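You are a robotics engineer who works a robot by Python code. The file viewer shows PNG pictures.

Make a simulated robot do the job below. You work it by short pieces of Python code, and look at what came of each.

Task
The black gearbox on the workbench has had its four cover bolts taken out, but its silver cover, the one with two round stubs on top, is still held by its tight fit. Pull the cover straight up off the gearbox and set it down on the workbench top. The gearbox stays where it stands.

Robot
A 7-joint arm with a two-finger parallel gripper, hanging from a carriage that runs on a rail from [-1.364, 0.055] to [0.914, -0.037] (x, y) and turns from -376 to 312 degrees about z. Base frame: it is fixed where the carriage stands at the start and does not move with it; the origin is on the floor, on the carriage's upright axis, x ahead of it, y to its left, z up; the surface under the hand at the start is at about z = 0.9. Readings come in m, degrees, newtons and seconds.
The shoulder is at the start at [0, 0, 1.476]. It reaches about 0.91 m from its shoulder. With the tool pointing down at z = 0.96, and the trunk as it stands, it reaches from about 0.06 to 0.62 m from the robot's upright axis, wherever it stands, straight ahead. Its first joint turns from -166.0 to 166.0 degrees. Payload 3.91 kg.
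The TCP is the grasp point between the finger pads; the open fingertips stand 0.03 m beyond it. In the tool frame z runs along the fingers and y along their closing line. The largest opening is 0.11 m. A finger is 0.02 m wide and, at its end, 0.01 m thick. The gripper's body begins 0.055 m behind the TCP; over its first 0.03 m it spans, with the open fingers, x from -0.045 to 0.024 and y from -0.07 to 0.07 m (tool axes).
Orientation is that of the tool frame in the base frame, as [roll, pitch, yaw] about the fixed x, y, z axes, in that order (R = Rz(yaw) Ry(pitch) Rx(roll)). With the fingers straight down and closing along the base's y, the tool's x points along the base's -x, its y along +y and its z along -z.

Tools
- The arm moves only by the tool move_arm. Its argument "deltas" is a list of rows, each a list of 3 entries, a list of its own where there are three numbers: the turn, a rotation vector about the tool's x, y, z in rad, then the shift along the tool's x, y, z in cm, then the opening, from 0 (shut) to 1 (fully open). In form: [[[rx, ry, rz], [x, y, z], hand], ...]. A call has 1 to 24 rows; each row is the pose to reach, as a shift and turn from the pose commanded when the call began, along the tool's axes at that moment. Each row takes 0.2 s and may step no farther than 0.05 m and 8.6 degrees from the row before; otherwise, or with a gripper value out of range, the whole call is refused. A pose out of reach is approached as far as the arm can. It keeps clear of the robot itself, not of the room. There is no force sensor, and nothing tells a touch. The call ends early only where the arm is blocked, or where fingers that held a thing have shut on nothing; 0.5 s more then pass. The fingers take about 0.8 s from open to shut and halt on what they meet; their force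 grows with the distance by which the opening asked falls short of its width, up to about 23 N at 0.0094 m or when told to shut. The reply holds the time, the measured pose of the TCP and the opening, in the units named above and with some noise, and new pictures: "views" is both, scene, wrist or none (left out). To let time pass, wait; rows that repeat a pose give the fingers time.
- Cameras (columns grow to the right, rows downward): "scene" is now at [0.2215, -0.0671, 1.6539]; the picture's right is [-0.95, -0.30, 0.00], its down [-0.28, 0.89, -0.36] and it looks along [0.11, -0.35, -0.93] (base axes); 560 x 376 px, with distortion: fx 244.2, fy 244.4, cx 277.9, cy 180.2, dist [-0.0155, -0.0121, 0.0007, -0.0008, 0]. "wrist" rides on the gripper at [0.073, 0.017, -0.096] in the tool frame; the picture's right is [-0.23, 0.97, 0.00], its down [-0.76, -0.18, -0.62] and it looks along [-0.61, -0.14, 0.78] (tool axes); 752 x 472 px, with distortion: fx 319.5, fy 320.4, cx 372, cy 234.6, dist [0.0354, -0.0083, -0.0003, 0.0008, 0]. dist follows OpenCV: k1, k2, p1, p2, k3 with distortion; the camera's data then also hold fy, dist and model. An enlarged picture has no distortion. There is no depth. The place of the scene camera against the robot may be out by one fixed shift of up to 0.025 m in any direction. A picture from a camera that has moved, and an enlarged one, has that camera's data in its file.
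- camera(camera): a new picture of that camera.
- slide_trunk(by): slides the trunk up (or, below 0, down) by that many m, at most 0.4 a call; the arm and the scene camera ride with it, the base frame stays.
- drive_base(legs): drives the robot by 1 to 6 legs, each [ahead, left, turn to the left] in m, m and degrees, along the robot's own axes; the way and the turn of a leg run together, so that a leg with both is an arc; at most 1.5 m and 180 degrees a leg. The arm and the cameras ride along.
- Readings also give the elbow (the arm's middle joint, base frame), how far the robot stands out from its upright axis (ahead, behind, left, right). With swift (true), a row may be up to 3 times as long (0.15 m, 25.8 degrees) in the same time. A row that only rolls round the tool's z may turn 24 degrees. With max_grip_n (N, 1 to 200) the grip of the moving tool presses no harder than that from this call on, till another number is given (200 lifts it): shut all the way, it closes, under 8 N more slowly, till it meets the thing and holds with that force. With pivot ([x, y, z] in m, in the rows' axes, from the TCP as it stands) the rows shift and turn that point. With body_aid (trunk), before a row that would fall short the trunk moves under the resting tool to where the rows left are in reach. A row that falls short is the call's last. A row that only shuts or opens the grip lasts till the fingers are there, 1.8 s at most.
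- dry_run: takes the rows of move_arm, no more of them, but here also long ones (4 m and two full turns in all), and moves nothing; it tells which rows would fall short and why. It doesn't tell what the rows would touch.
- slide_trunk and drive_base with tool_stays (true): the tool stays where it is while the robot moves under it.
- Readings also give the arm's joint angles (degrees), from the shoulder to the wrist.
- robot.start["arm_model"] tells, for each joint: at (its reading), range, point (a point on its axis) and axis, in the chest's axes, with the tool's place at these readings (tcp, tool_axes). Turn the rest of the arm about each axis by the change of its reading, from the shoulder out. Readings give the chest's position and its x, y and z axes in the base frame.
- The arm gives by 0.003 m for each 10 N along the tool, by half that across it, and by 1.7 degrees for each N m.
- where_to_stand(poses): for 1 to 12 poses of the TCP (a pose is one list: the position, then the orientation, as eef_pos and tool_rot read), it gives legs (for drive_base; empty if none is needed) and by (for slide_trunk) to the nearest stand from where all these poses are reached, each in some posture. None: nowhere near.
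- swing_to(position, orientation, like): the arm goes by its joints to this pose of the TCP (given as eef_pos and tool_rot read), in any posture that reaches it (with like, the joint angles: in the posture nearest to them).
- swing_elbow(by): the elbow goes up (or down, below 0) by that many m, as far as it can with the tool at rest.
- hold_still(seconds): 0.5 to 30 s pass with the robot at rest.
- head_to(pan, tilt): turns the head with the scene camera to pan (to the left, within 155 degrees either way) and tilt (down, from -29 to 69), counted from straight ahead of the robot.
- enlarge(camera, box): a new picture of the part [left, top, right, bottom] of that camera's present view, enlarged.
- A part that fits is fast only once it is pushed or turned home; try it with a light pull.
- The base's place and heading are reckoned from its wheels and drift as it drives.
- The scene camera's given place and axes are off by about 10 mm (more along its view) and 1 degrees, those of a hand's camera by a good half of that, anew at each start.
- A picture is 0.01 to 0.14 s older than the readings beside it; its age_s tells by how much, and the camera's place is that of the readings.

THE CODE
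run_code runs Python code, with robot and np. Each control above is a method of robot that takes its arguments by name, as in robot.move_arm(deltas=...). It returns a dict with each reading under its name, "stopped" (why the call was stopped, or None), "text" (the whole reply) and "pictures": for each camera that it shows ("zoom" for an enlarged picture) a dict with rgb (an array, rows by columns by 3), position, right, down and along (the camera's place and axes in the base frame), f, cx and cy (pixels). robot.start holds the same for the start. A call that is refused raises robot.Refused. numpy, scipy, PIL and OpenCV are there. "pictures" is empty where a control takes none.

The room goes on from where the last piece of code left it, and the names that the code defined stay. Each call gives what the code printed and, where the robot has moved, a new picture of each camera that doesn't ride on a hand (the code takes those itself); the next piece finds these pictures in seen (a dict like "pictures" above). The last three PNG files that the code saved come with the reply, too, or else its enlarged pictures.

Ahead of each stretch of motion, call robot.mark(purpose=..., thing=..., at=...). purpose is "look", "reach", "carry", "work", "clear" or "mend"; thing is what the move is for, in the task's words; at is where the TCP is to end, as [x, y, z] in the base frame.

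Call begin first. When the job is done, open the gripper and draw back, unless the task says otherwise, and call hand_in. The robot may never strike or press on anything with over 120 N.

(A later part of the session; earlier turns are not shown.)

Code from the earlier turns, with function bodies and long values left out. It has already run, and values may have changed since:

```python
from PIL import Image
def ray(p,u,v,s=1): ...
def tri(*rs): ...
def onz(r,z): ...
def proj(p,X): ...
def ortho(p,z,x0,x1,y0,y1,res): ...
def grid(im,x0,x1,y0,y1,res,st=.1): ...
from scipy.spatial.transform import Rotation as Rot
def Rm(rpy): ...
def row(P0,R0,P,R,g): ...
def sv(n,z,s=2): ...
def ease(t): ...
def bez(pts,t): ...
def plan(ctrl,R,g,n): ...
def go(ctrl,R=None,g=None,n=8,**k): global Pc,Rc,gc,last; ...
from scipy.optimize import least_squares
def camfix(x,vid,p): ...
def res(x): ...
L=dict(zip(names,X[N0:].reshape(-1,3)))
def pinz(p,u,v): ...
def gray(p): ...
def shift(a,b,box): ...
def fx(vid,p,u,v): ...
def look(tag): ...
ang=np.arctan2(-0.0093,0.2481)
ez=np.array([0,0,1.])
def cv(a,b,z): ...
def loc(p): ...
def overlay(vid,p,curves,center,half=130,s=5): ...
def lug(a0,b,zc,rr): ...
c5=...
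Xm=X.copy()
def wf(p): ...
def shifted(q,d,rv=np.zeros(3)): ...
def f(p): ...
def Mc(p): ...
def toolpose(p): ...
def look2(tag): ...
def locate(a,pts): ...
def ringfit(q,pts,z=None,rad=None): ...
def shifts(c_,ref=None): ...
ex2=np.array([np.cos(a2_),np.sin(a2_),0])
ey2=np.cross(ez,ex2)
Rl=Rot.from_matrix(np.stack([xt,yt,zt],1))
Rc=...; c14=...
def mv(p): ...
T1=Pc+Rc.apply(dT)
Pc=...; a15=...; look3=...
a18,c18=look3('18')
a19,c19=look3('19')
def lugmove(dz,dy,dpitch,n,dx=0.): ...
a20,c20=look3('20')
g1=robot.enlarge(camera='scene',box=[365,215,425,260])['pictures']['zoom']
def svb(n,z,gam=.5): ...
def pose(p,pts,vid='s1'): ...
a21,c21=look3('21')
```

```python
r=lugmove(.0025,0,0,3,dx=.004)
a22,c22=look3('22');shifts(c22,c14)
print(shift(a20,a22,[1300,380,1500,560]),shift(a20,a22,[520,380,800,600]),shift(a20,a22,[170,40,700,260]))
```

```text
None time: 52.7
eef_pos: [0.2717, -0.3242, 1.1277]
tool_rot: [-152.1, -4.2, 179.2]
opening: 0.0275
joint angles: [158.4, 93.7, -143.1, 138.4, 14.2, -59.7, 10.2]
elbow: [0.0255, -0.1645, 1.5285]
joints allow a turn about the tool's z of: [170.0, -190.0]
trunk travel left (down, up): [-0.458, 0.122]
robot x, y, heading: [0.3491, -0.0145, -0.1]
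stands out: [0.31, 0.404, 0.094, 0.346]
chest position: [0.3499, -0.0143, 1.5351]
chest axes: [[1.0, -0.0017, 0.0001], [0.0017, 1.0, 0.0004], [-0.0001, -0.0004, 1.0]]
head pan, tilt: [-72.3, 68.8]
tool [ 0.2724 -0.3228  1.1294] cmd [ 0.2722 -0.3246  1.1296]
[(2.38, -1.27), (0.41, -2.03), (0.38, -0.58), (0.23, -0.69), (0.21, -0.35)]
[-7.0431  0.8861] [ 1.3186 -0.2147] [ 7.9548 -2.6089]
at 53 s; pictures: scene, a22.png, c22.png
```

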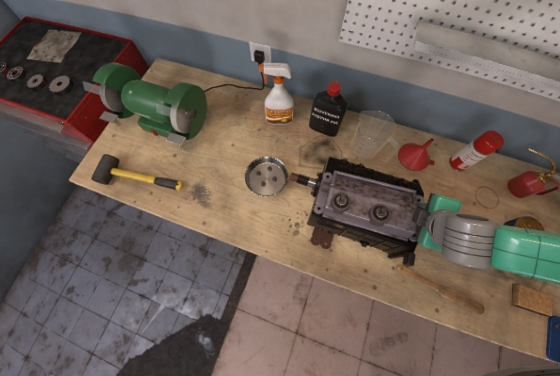

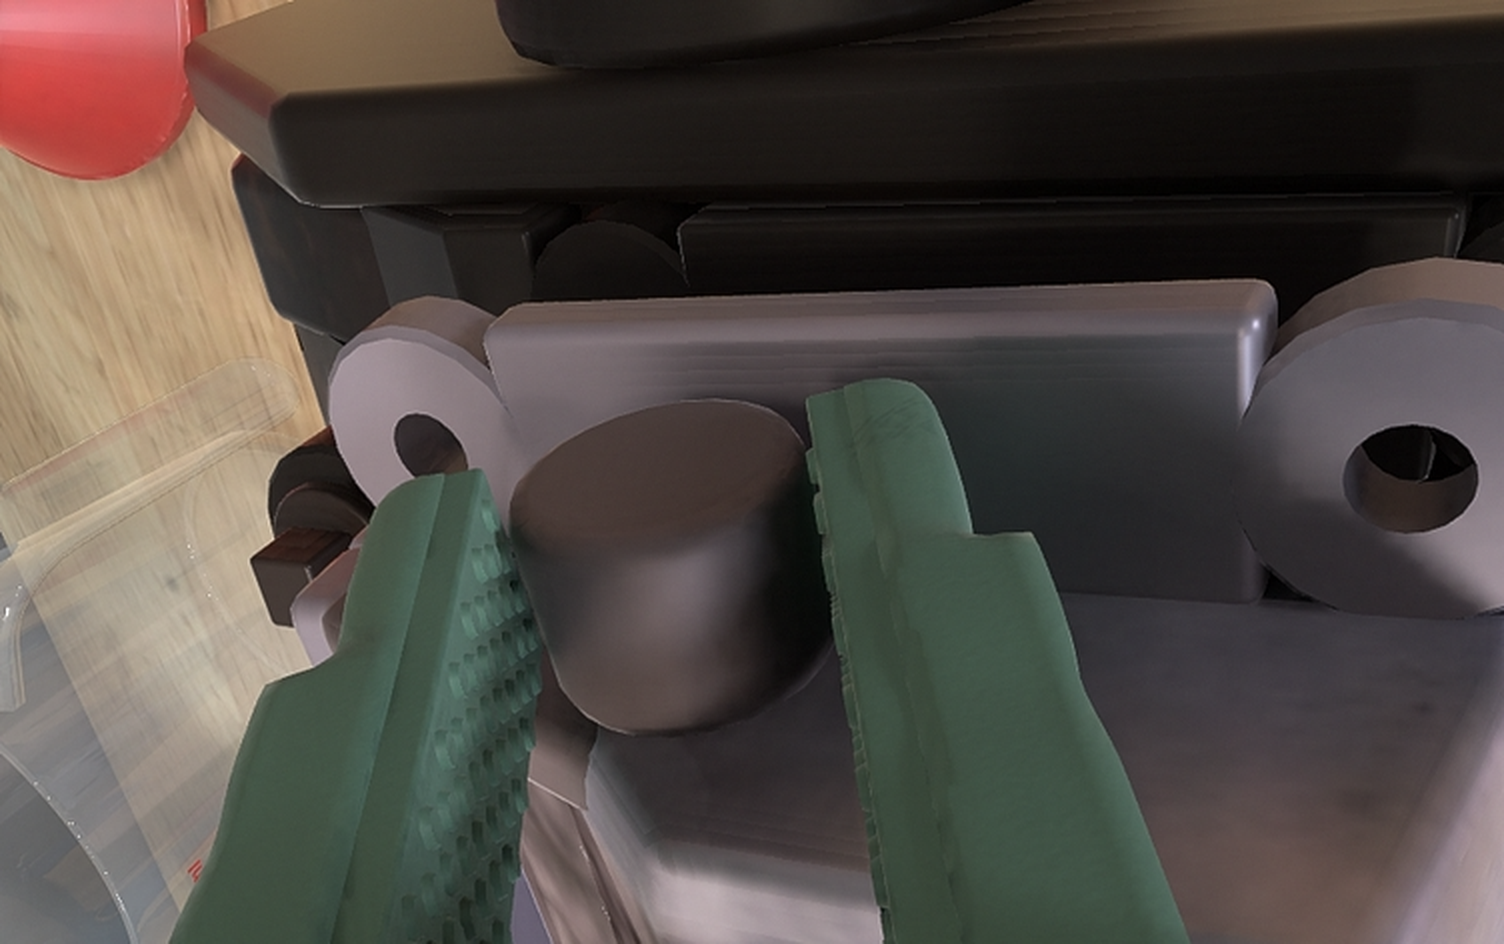

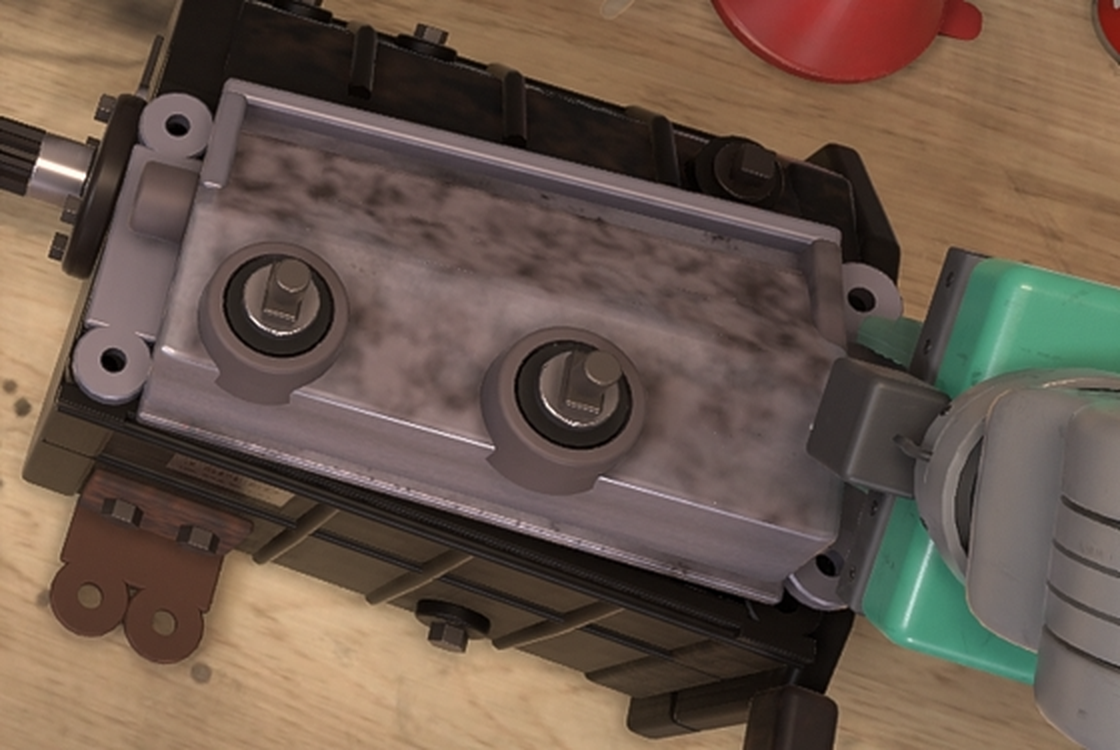

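```python
def lugintool(a,pts):
    q=wf(a);Pm,Rmm=toolpose(a);c0=cv(-.1245,-.0108,1.082)
    def f(x): return np.concatenate([(proj(q,c0+x[:3]+Rot.from_rotvec(x[3:]).apply(P_-c0))+.5)*2-.5-[u,v] for P_,u,v in pts]+[(x[3:]-rg)/.004])
    s_=least_squares(f,np.zeros(6));print('lug in tool',Rmm.inv().apply(c0+s_.x[:3]-Pm),np.degrees(s_.x[3:]),np.abs(s_.fun).max())
fc=cv(-.1371,.0377,1.0668)
rg=np.radians([0,0,1]);lugintool(a15,[(L['ear_far_R'],426,451),(L['ear_near_R'],1426,486),(fc,1270,327)])
rg=np.radians([0,3.8,1.9]);lugintool(a20,[(L['ear_far_R'],426,455),(L['ear_near_R'],1423,478),(fc,1267,322)])
rg=np.radians([0,4.1,2]);lugintool(a22,[(L['ear_far_R'],431,452),(L['ear_near_R'],1411,479),(fc,1250,325)])
pose(c18,[('ear_far_L',178,125),('ear_near_L',111,358),('ear_far_R',843,316),('ear_near_R',809,577),('pin_M',607,380),('pin_L',304,280)])
pose(c19,[('ear_far_L',179,125.5),('ear_near_L',113,359),('ear_far_R',849,311),('ear_near_R',817,572),('pin_M',608,376),('pin_L',303,277)])
pose(c22,[('ear_far_L',178,125),('ear_near_L',113,359.5),('ear_far_R',861,299),('ear_near_R',828,563),('pin_M',603,368),('pin_L',291,275)])
g2=robot.enlarge(camera='scene',box=[370,220,420,255])['pictures']['zoom'];svb('g2',g2,.45)
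g3=robot.camera(camera='wrist')['pictures']['wrist'];svb('g3',g3,.6)
```

```text
lug in tool [-0.0006 -0.0001  0.0295] [-0.0718  0.0865  0.9826] 1.2059650098989323
lug in tool [-0.0009 -0.      0.03  ] [-0.1173  3.8913  1.8213] 1.4555985824643471
lug in tool [-0.0017 -0.0005  0.032 ] [0.4024 4.3168 2.143 ] 3.645119077280924
move [-0.     -0.0038  0.0022] rot deg [0.3556 1.1513 1.3316] 0.5907571912598542
move [-0.0004 -0.0047  0.0038] rot deg [0.4768 1.9757 1.6001] 0.9842760814967733
move [-0.0008 -0.0061  0.0085] rot deg [-0.0994  4.2209  1.9174] 1.7153880823701684
at 53 s; pictures: g2.png, g3.png
```

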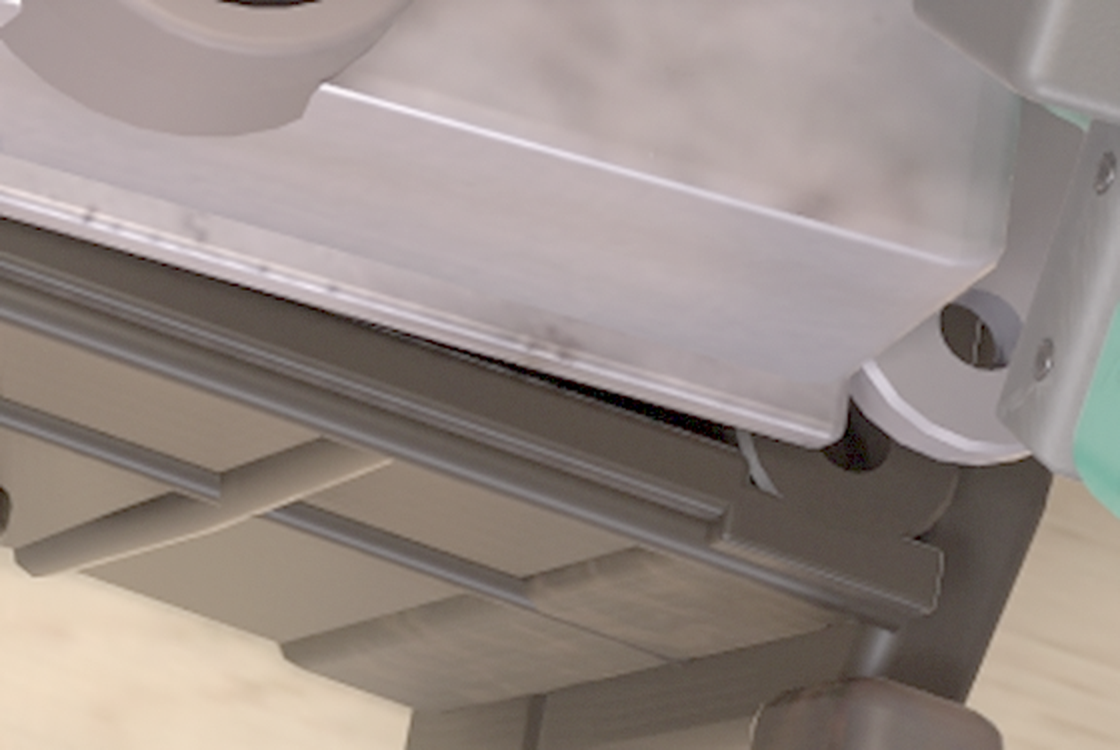

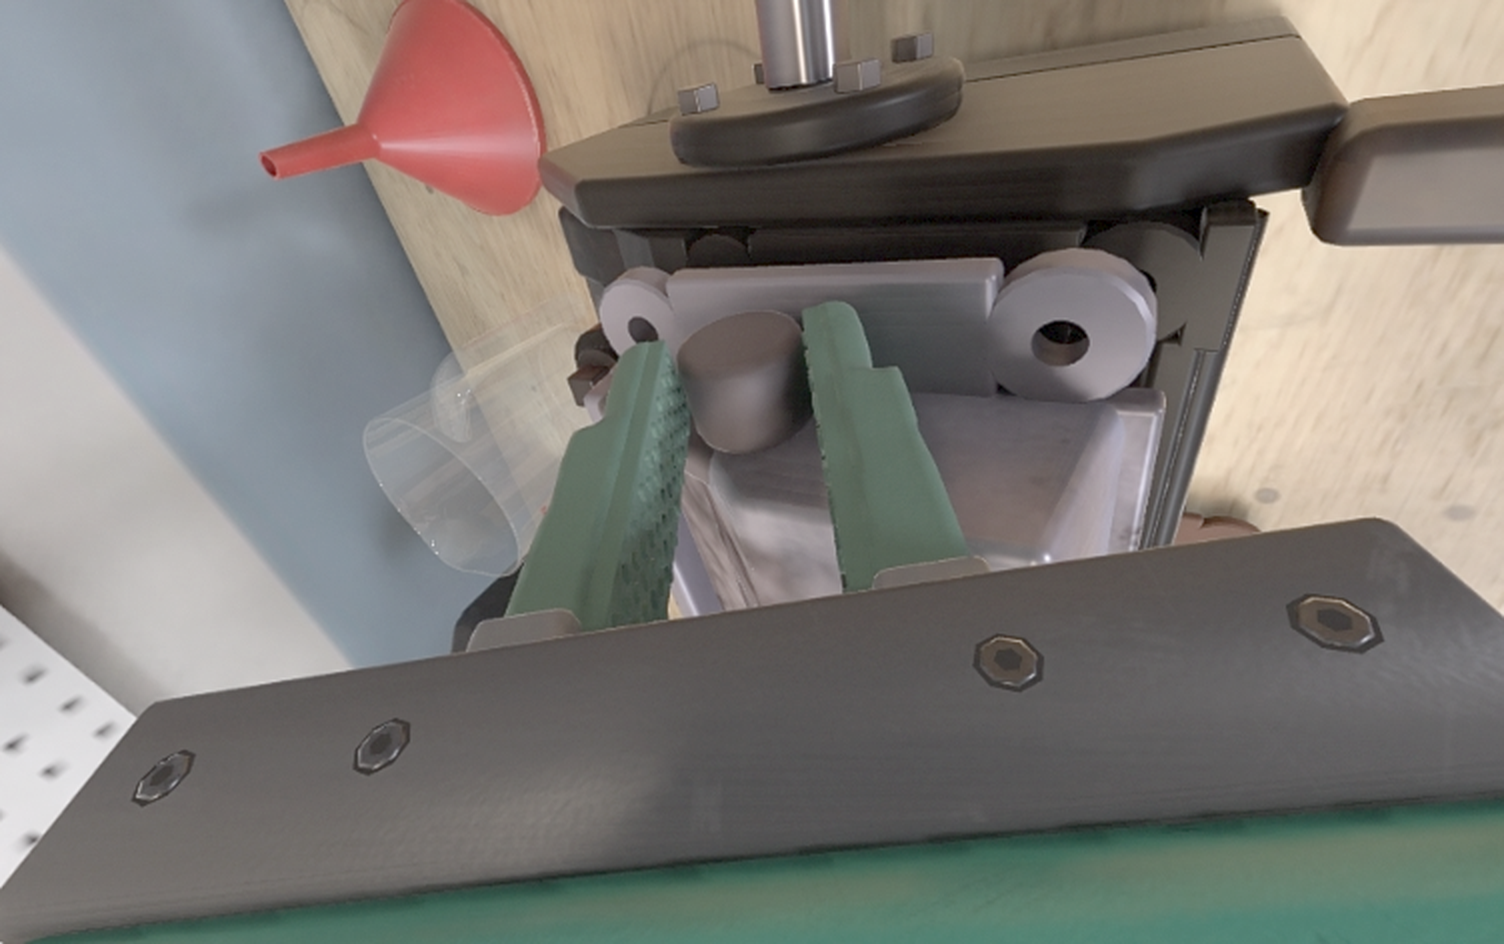

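```python
r=lugmove(-.003,0,0,3)
a23,c23=look3('23');shifts(c23,c14)
print(shift(a22,a23,[1300,380,1500,560]),shift(a22,a23,[520,380,800,600]),shift(a22,a23,[170,40,700,260]))
for b in ([490,330,650,490],[200,245,350,400],[60,320,150,410],[415,595,490,660]):print(shift(c22,c23,b))
```

```text
None time: 53.5
eef_pos: [0.2721, -0.3234, 1.1259]
tool_rot: [-152.3, -3.9, 179.1]
opening: 0.0275
joint angles: [158.5, 93.3, -143.3, 138.0, 14.0, -59.6, 10.4]
elbow: [0.0266, -0.1669, 1.5248]
joints allow a turn about the tool's z of: [170.0, -190.0]
trunk travel left (down, up): [-0.458, 0.122]
robot x, y, heading: [0.3491, -0.0146, -0.1]
stands out: [0.31, 0.404, 0.094, 0.345]
chest position: [0.3498, -0.0142, 1.5351]
chest axes: [[1.0, -0.0017, -0.0001], [0.0017, 1.0, 0.0006], [0.0001, -0.0006, 1.0]]
head pan, tilt: [-72.3, 68.8]
tool [ 0.2713 -0.3228  1.1262] cmd [ 0.2722 -0.3246  1.1266]
[(2.19, -1.37), (0.35, -2.05), (0.12, -0.76), (-0.04, -0.93), (-0.06, -0.45)]
[-0.219  -0.8704] [-0.296  -0.0511] [-5.5677  5.4437]
[0.1039 0.7802]
[0.6129 0.2814]
[-0.16   -0.1536]
[-0.2009 -0.2756]
at 53 s; pictures: scene, a23.png, c23.png
```

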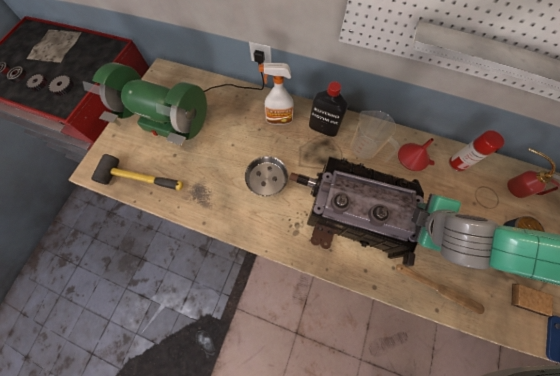

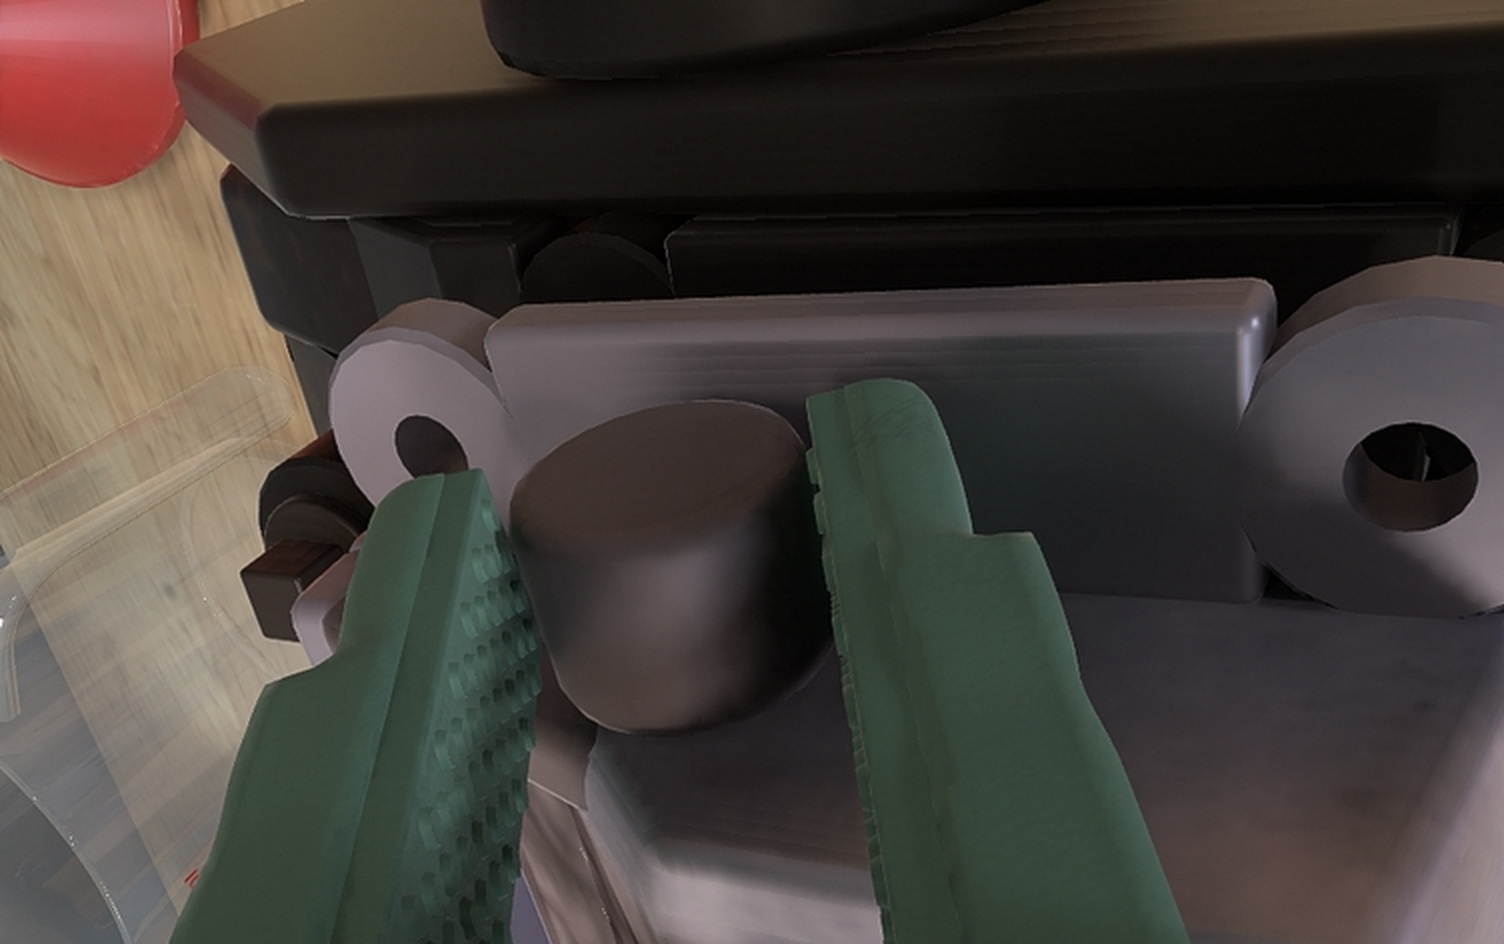

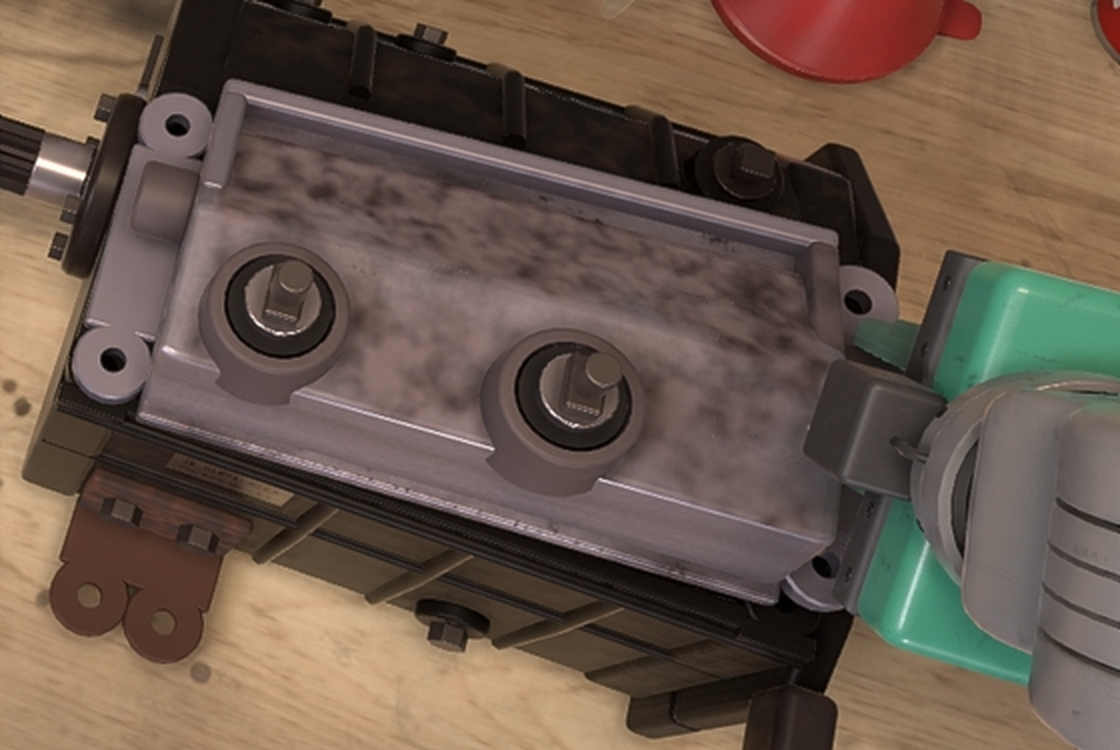

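```python
r=lugmove(0,.006,0,5)
a24,c24=look3('24');shifts(c24,c14)
print(shift(a23,a24,[1300,380,1500,560]),shift(a23,a24,[520,380,800,600]))
```

```text
None time: 54.6
eef_pos: [0.2703, -0.319, 1.1265]
tool_rot: [-152.0, -3.9, 178.4]
opening: 0.0273
joint angles: [159.2, 92.9, -143.8, 138.7, 12.9, -60.5, 10.9]
elbow: [0.0267, -0.1619, 1.5242]
joints allow a turn about the tool's z of: [160.0, -190.0]
trunk travel left (down, up): [-0.458, 0.122]
robot x, y, heading: [0.3491, -0.0146, -0.1]
stands out: [0.31, 0.406, 0.094, 0.34]
chest position: [0.3499, -0.0145, 1.535]
chest axes: [[1.0, -0.0016, -0.0001], [0.0016, 1.0, 0.0002], [0.0001, -0.0002, 1.0]]
head pan, tilt: [-72.3, 68.8]
tool [ 0.2705 -0.3172  1.1242] cmd [ 0.2723 -0.3186  1.1266]
[(1.58, -0.63), (1.82, -0.6), (0.01, -0.23), (-0.03, -0.32), (0.1, -0.13)]
[-0.3489  2.4142] [ 0.3082 -0.7931]
at 55 s; pictures: scene, a24.png, c24.png
```

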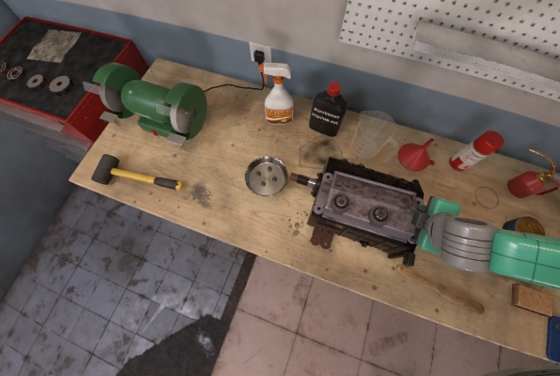

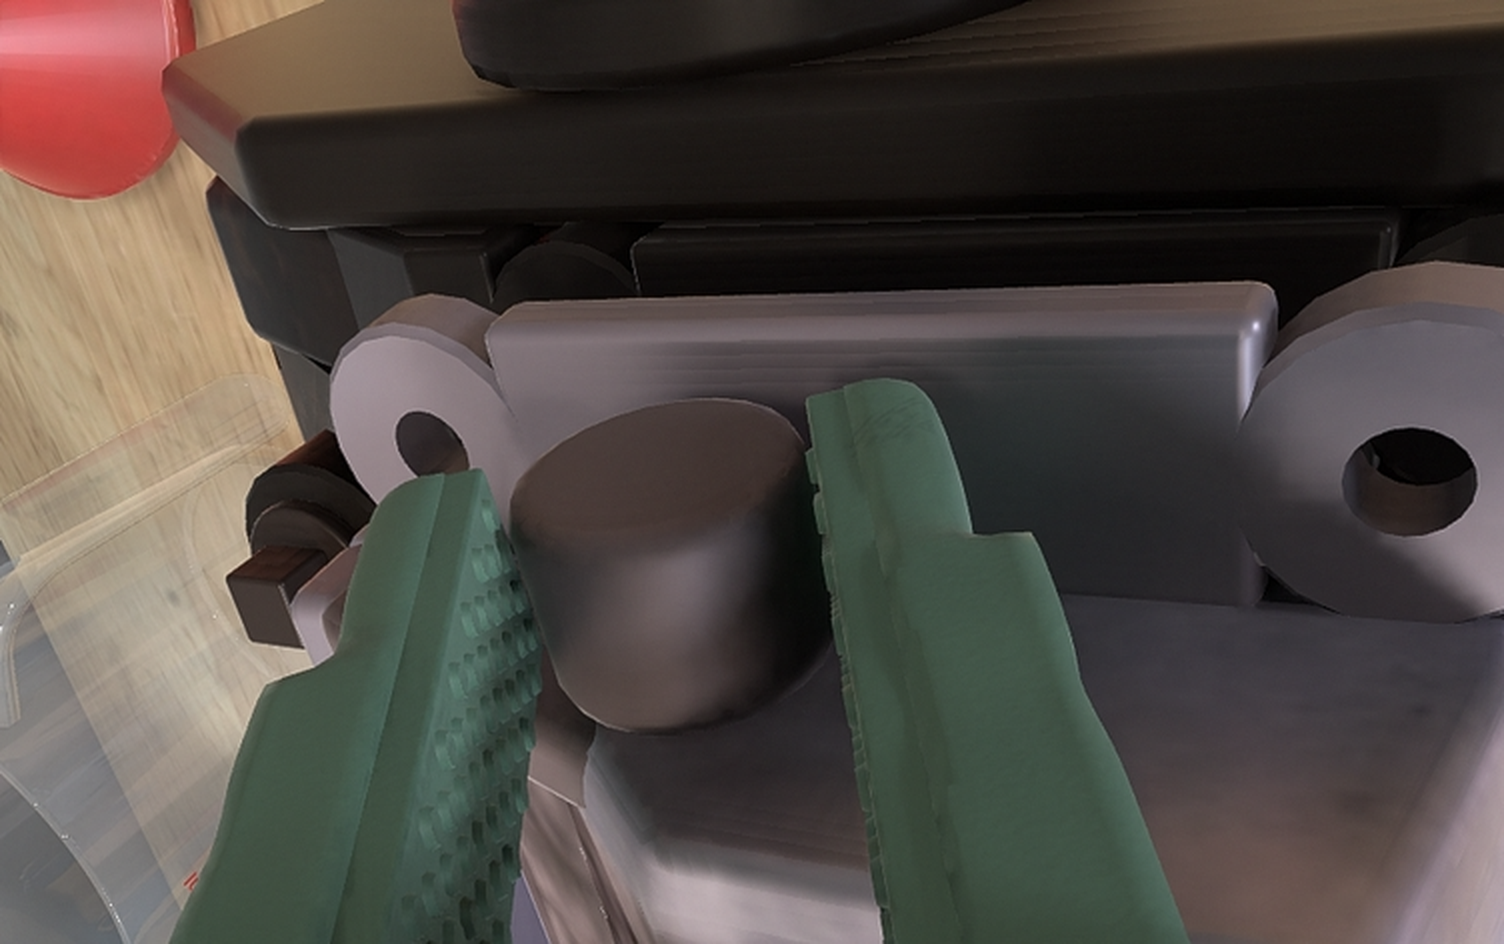

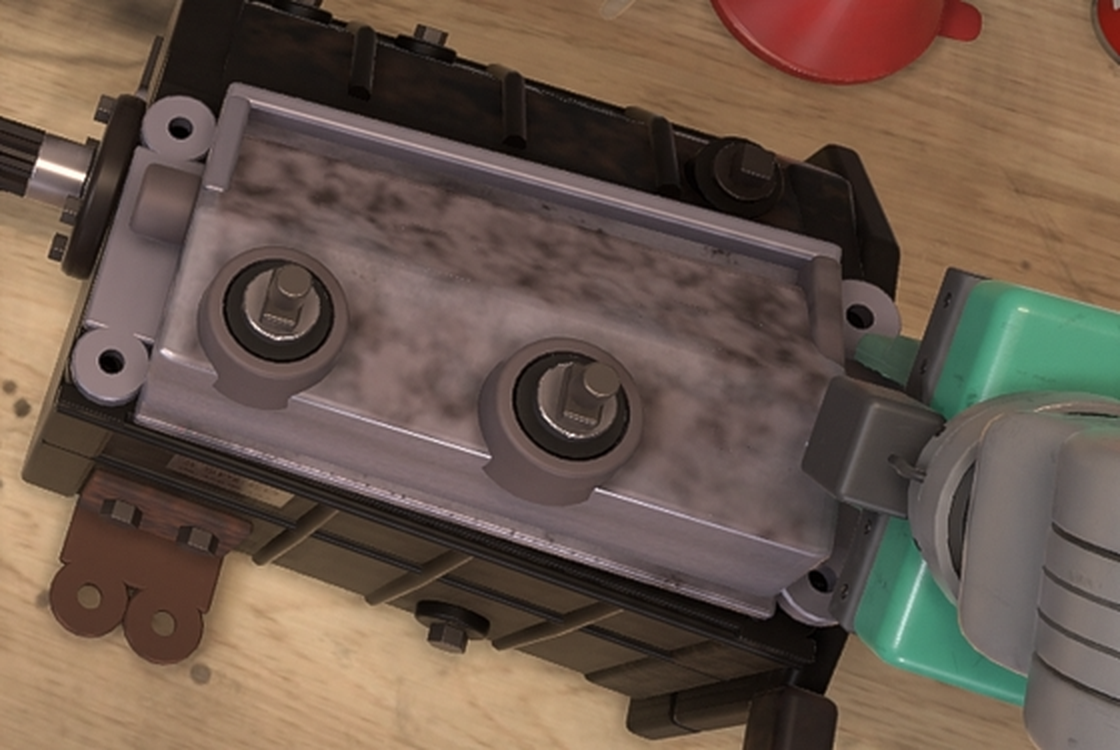

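```python
r=lugmove(0,0,0,3,dx=-.003)
a25,c25=look3('25');shifts(c25,c14)
print(shift(a24,a25,[1300,380,1500,560]),shift(a24,a25,[520,380,800,600]))
```

```text
None time: 55.3
eef_pos: [0.2706, -0.3183, 1.124]
tool_rot: [-152.0, -3.7, 178.5]
opening: 0.0273
joint angles: [159.5, 92.9, -144.0, 138.6, 12.6, -60.0, 10.9]
elbow: [0.0214, -0.1619, 1.5222]
joints allow a turn about the tool's z of: [160.0, -190.0]
trunk travel left (down, up): [-0.458, 0.122]
robot x, y, heading: [0.3492, -0.0146, -0.1]
stands out: [0.31, 0.406, 0.094, 0.34]
chest position: [0.3502, -0.0145, 1.535]
chest axes: [[1.0, -0.0015, 0.0003], [0.0015, 1.0, 0.0002], [-0.0003, -0.0002, 1.0]]
head pan, tilt: [-72.3, 68.8]
tool [ 0.2705 -0.3179  1.1247] cmd [ 0.2693 -0.3185  1.1266]
[(2.21, -0.35), (2.68, -0.36), (0.8, -0.06), (0.77, -0.1), (0.79, -0.02)]
[-0.3671  0.7895] [-0.0351 -0.2079]
at 55 s; pictures: scene, a25.png, c25.png
```

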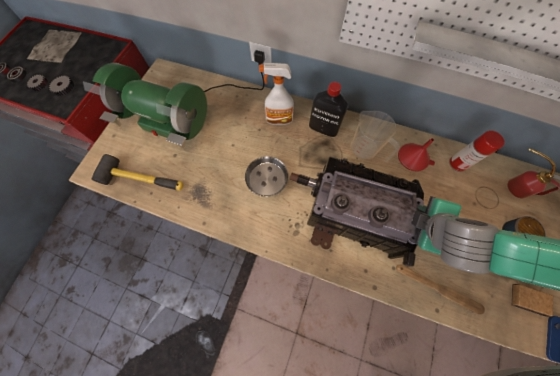

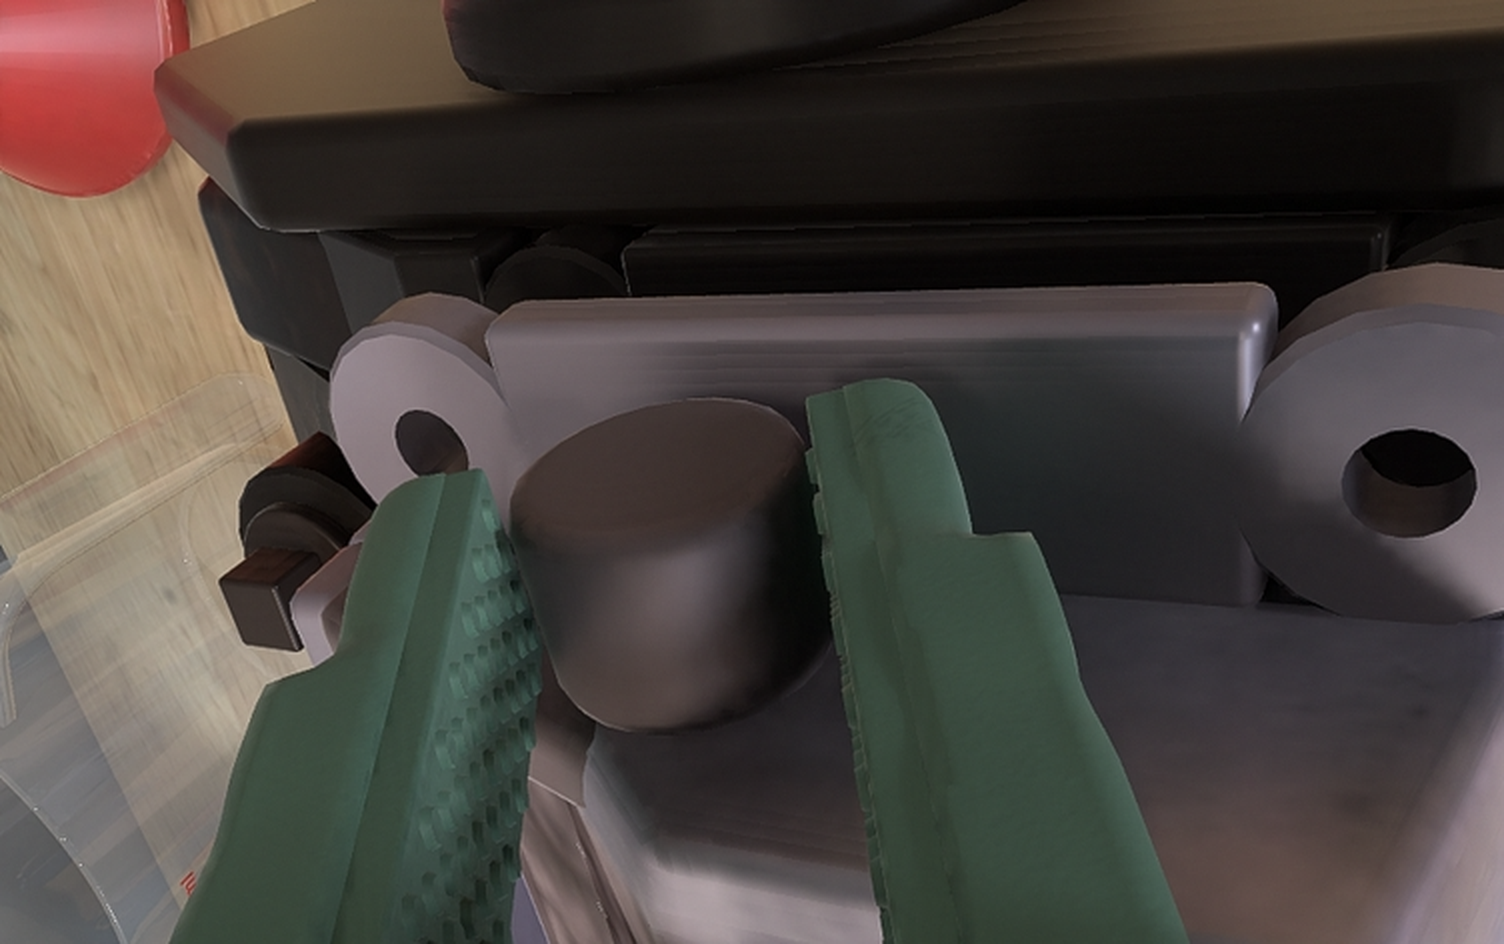

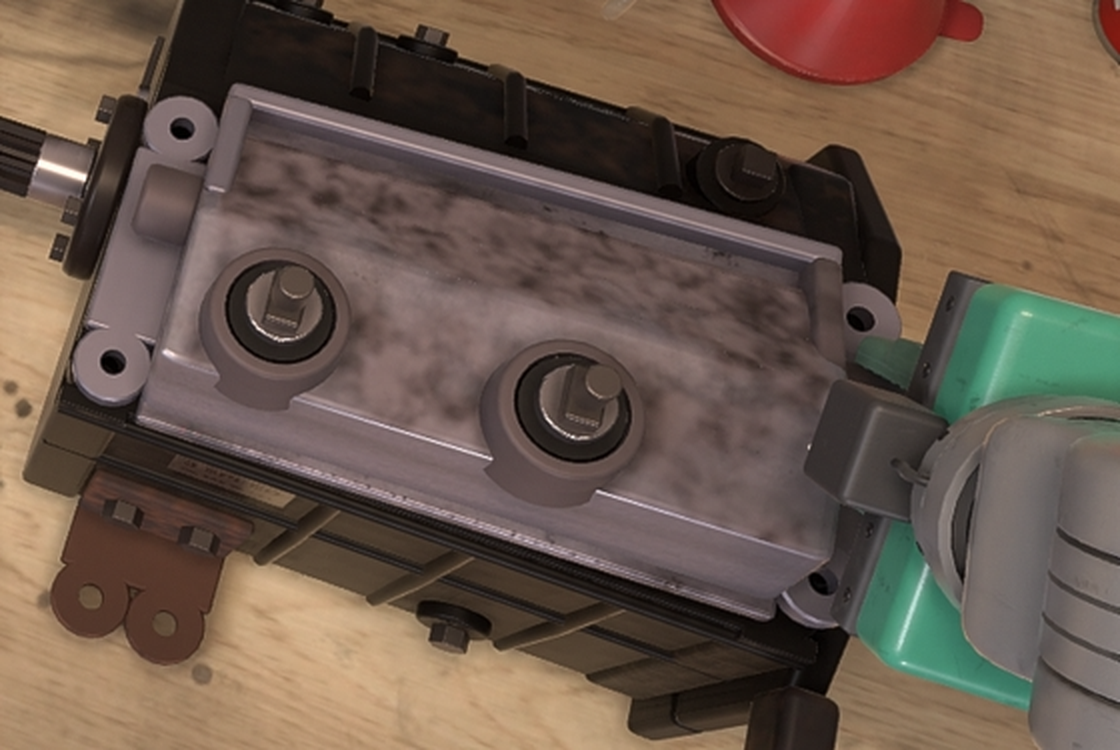

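```python
Rl28=Rl
th=np.radians(22)
a3_=ang+.011;ex2=np.array([np.cos(a3_),np.sin(a3_),0]);ey2=np.cross(ez,ex2)
Rd=Rot.from_rotvec([0,0,-.007])*Rl28
zt28=Rd.apply([0,0,1])
D=T1-zt28*.0025-ex2*.0015+ey2*.0012
lugcmd=D+zt28*.0325
zt=-np.sin(th)*ey2-np.cos(th)*ez;xt=-ex2;yt=np.cross(zt,xt);Rl=Rot.from_matrix(np.stack([xt,yt,zt],1))
T2=lugcmd-zt*.0265+ex2*.001
print(Pc,D,T2)
robot.mark(purpose='mend',thing='silver cover',at=list(map(float,T2)))
r=go([D],Rd,n=8)
a26,c26=look3('26');shifts(c26,c14)
```

```text
[ 0.2693 -0.3185  1.1266] [ 0.268  -0.3178  1.1077] [ 0.2688 -0.3231  1.1036]
None time: 57.3
eef_pos: [0.2671, -0.3158, 1.1094]
tool_rot: [-152.0, -0.3, 178.4]
opening: 0.0273
joint angles: [161.8, 91.4, -145.4, 136.4, 9.8, -54.9, 11.1]
elbow: [0.0175, -0.1451, 1.5158]
joints allow a turn about the tool's z of: [160.0, -180.0]
trunk travel left (down, up): [-0.458, 0.122]
robot x, y, heading: [0.3491, -0.0146, -0.1]
stands out: [0.31, 0.412, 0.094, 0.338]
chest position: [0.3498, -0.0145, 1.5351]
chest axes: [[1.0, -0.0016, -0.0002], [0.0016, 1.0, 0.0003], [0.0002, -0.0003, 1.0]]
head pan, tilt: [-72.3, 68.8]
tool [ 0.2688 -0.3166  1.1102] cmd [ 0.268  -0.3178  1.1077]
[(0.28, 2.2), (0.77, 2.0), (-0.22, -0.44), (-0.21, -0.49), (-0.16, -0.24)]
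at 57 s; pictures: scene, a26.png, c26.png
```

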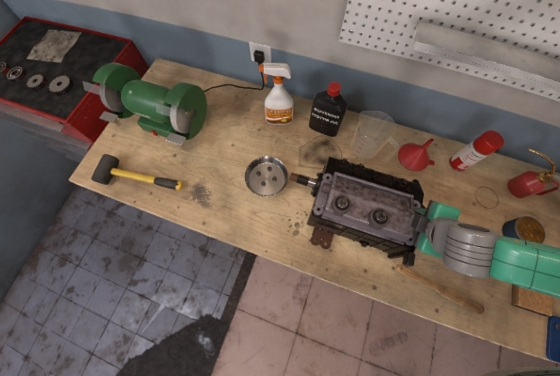

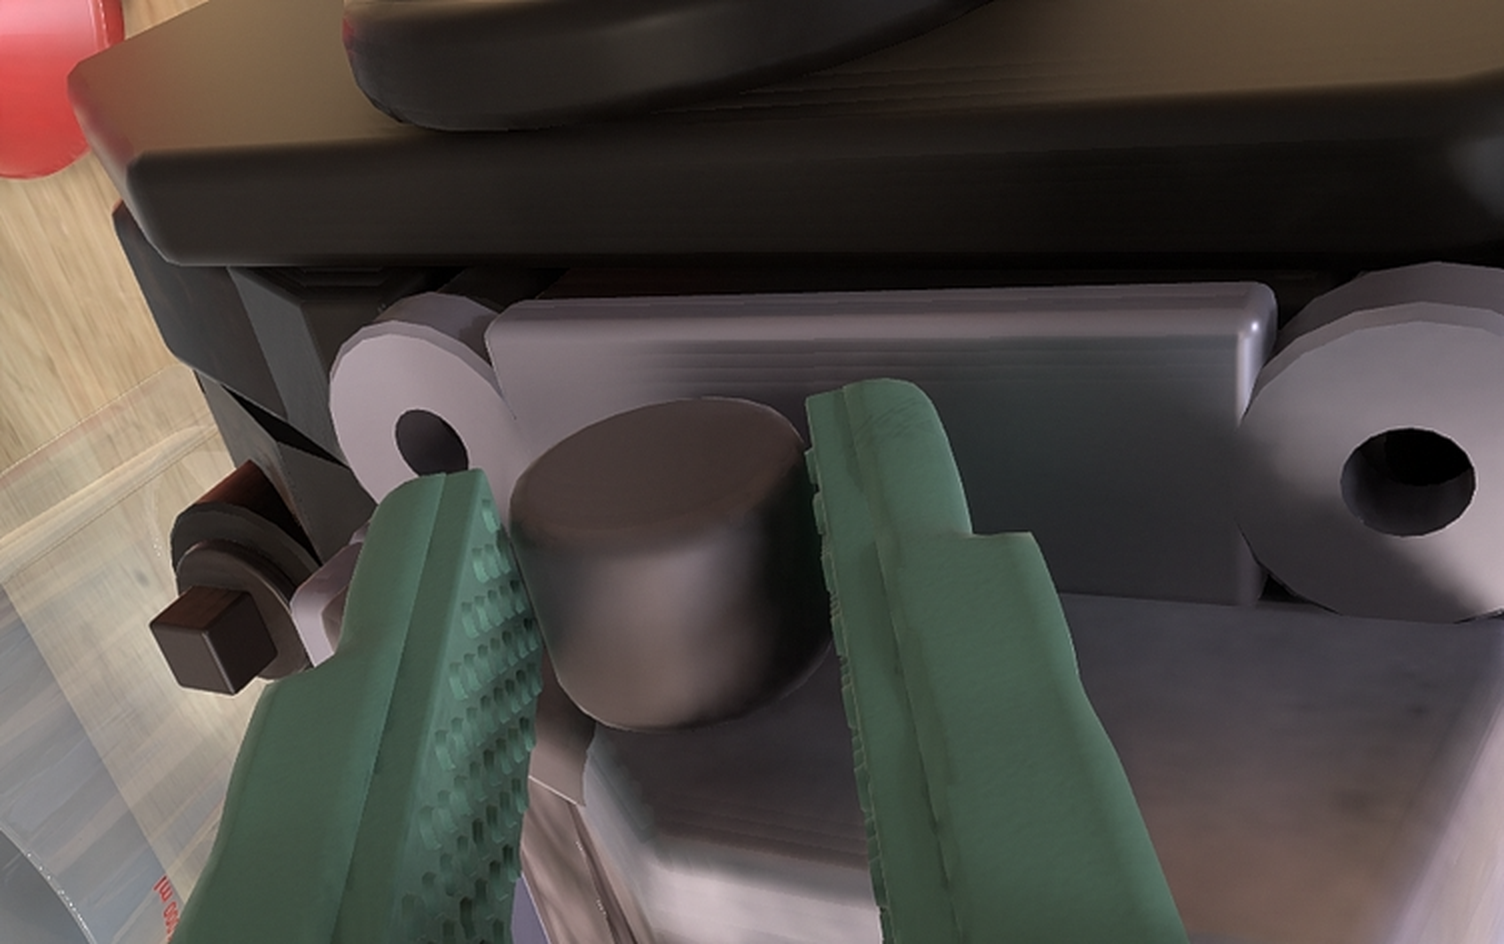

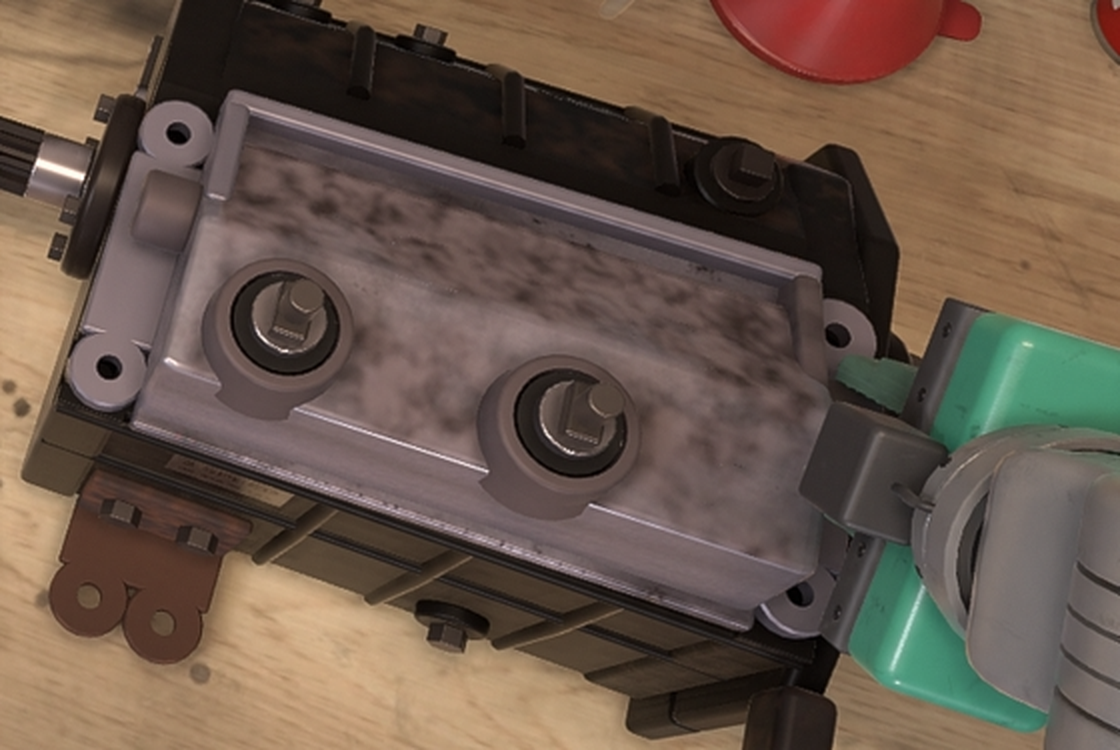

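```python
def rel_shifts(ref,c_):
    bs={'nearL':[60,320,150,415],'farL':[140,95,220,165],'bossL':[200,250,355,410],'bossM':[470,350,640,510],'railR':[740,235,825,320],'flangeR':[680,590,760,640],'g1':[50,560,210,670],'g2':[415,595,490,660],'g3':[400,15,460,60],'g4':[690,135,790,215]}
    print({k:tuple(round(float(v),2) for v in shift(ref,c_,b)) for k,b in bs.items()})
rel_shifts(c5,c26);rel_shifts(c5,c14)
pose(c26,[('ear_far_L',178.5,133),('ear_near_L',108.5,366.5),('ear_far_R',838,335),('ear_near_R',800,594),('pin_M',605,399),('pin_L',306,295)]);
```

```text
{'nearL': (0.32, 2.65), 'farL': (-1.3, 1.67), 'bossL': (0.54, 1.73), 'bossM': (1.19, -0.3), 'railR': (-0.87, -2.26), 'flangeR': (2.24, -1.83), 'g1': (-0.44, -0.49), 'g2': (-0.51, -0.47), 'g3': (-0.46, -0.17), 'g4': (-0.44, -0.18)}
{'nearL': (0.08, 0.39), 'farL': (-2.05, -0.34), 'bossL': (-0.04, -0.85), 'bossM': (0.41, -3.33), 'railR': (-2.18, -5.08), 'flangeR': (1.52, -4.81), 'g1': (-0.22, -0.1), 'g2': (-0.23, 0.03), 'g3': (-0.33, 0.05), 'g4': (-0.36, 0.06)}
move [-0.001  -0.0008 -0.0006] rot deg [-0.0547  0.2412  0.75  ] 0.25990977940796256
at 57 s; pictures: none, as the robot has not moved
```

```python
T2=T2+[0.0005,.001,.0005]
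robot.mark(purpose='mend',thing='silver cover',at=list(map(float,T2)))
rv=(Rc.inv()*Rl).as_rotvec()
rows=[row(Pc,Rc,Pc,Rc,.285)]+[row(Pc,Rc,Pc+(T2-Pc)*e,Rc*Rot.from_rotvec(rv*e),.285) for e in(.3,.75,1,1)]+[row(Pc,Rc,T2,Rl,0)]
last=robot.move_arm(deltas=rows);Pc=T2.copy();Rc=Rl;gc=0.;print(last['stopped'],last['text'])
a27,c27=look3('27');shifts(c27,c26)
r=lugmove(.0055,-.001,0,5)
a28,c28=look3('28');shifts(c28,c26);sv('a27',a27)
print(shift(a27,a28,[520,380,800,600]),shift(a27,a28,[170,40,700,260]))
```

```text
None time: 59.1
eef_pos: [0.2686, -0.3222, 1.1057]
tool_rot: [-157.7, -0.1, 178.6]
opening: 0.0279
joint angles: [157.3, 94.3, -144.3, 134.2, 20.0, -51.1, 9.6]
elbow: [0.0283, -0.1744, 1.5328]
joints allow a turn about the tool's z of: [170.0, -180.0]
trunk travel left (down, up): [-0.458, 0.122]
robot x, y, heading: [0.3491, -0.0146, -0.1]
stands out: [0.31, 0.403, 0.094, 0.341]
chest position: [0.3497, -0.0148, 1.5351]
chest axes: [[1.0, -0.0016, -0.0004], [0.0016, 1.0, -0.0002], [0.0004, 0.0002, 1.0]]
head pan, tilt: [-72.3, 68.8]
tool [ 0.269  -0.3196  1.1062] cmd [ 0.2693 -0.3221  1.1041]
[(-0.48, 0.56), (-0.44, 0.43), (-0.43, 0.29), (-0.6, 0.25), (-0.44, 0.56)]
None time: 60.2
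eef_pos: [0.2686, -0.3223, 1.1058]
tool_rot: [-157.9, -0.2, 178.5]
opening: 0.0281
joint angles: [157.1, 94.5, -144.1, 134.1, 20.5, -50.8, 9.6]
elbow: [0.0263, -0.1725, 1.5299]
joints allow a turn about the tool's z of: [170.0, -180.0]
trunk travel left (down, up): [-0.458, 0.122]
robot x, y, heading: [0.3491, -0.0146, -0.1]
stands out: [0.31, 0.402, 0.094, 0.341]
chest position: [0.3499, -0.0141, 1.5349]
chest axes: [[1.0, -0.0016, -0.0001], [0.0016, 1.0, 0.0008], [0.0001, -0.0008, 1.0]]
head pan, tilt: [-72.3, 68.8]
tool [ 0.2679 -0.3204  1.1058] cmd [ 0.2693 -0.3231  1.1096]
[(0.53, -0.91), (0.49, -0.9), (0.54, -0.84), (0.42, -0.87), (0.42, -0.73)]
[-0.0552  0.0521] [-1.0148  0.2674]
at 60 s; pictures: scene, a28.png, c28.png, a27.png
```

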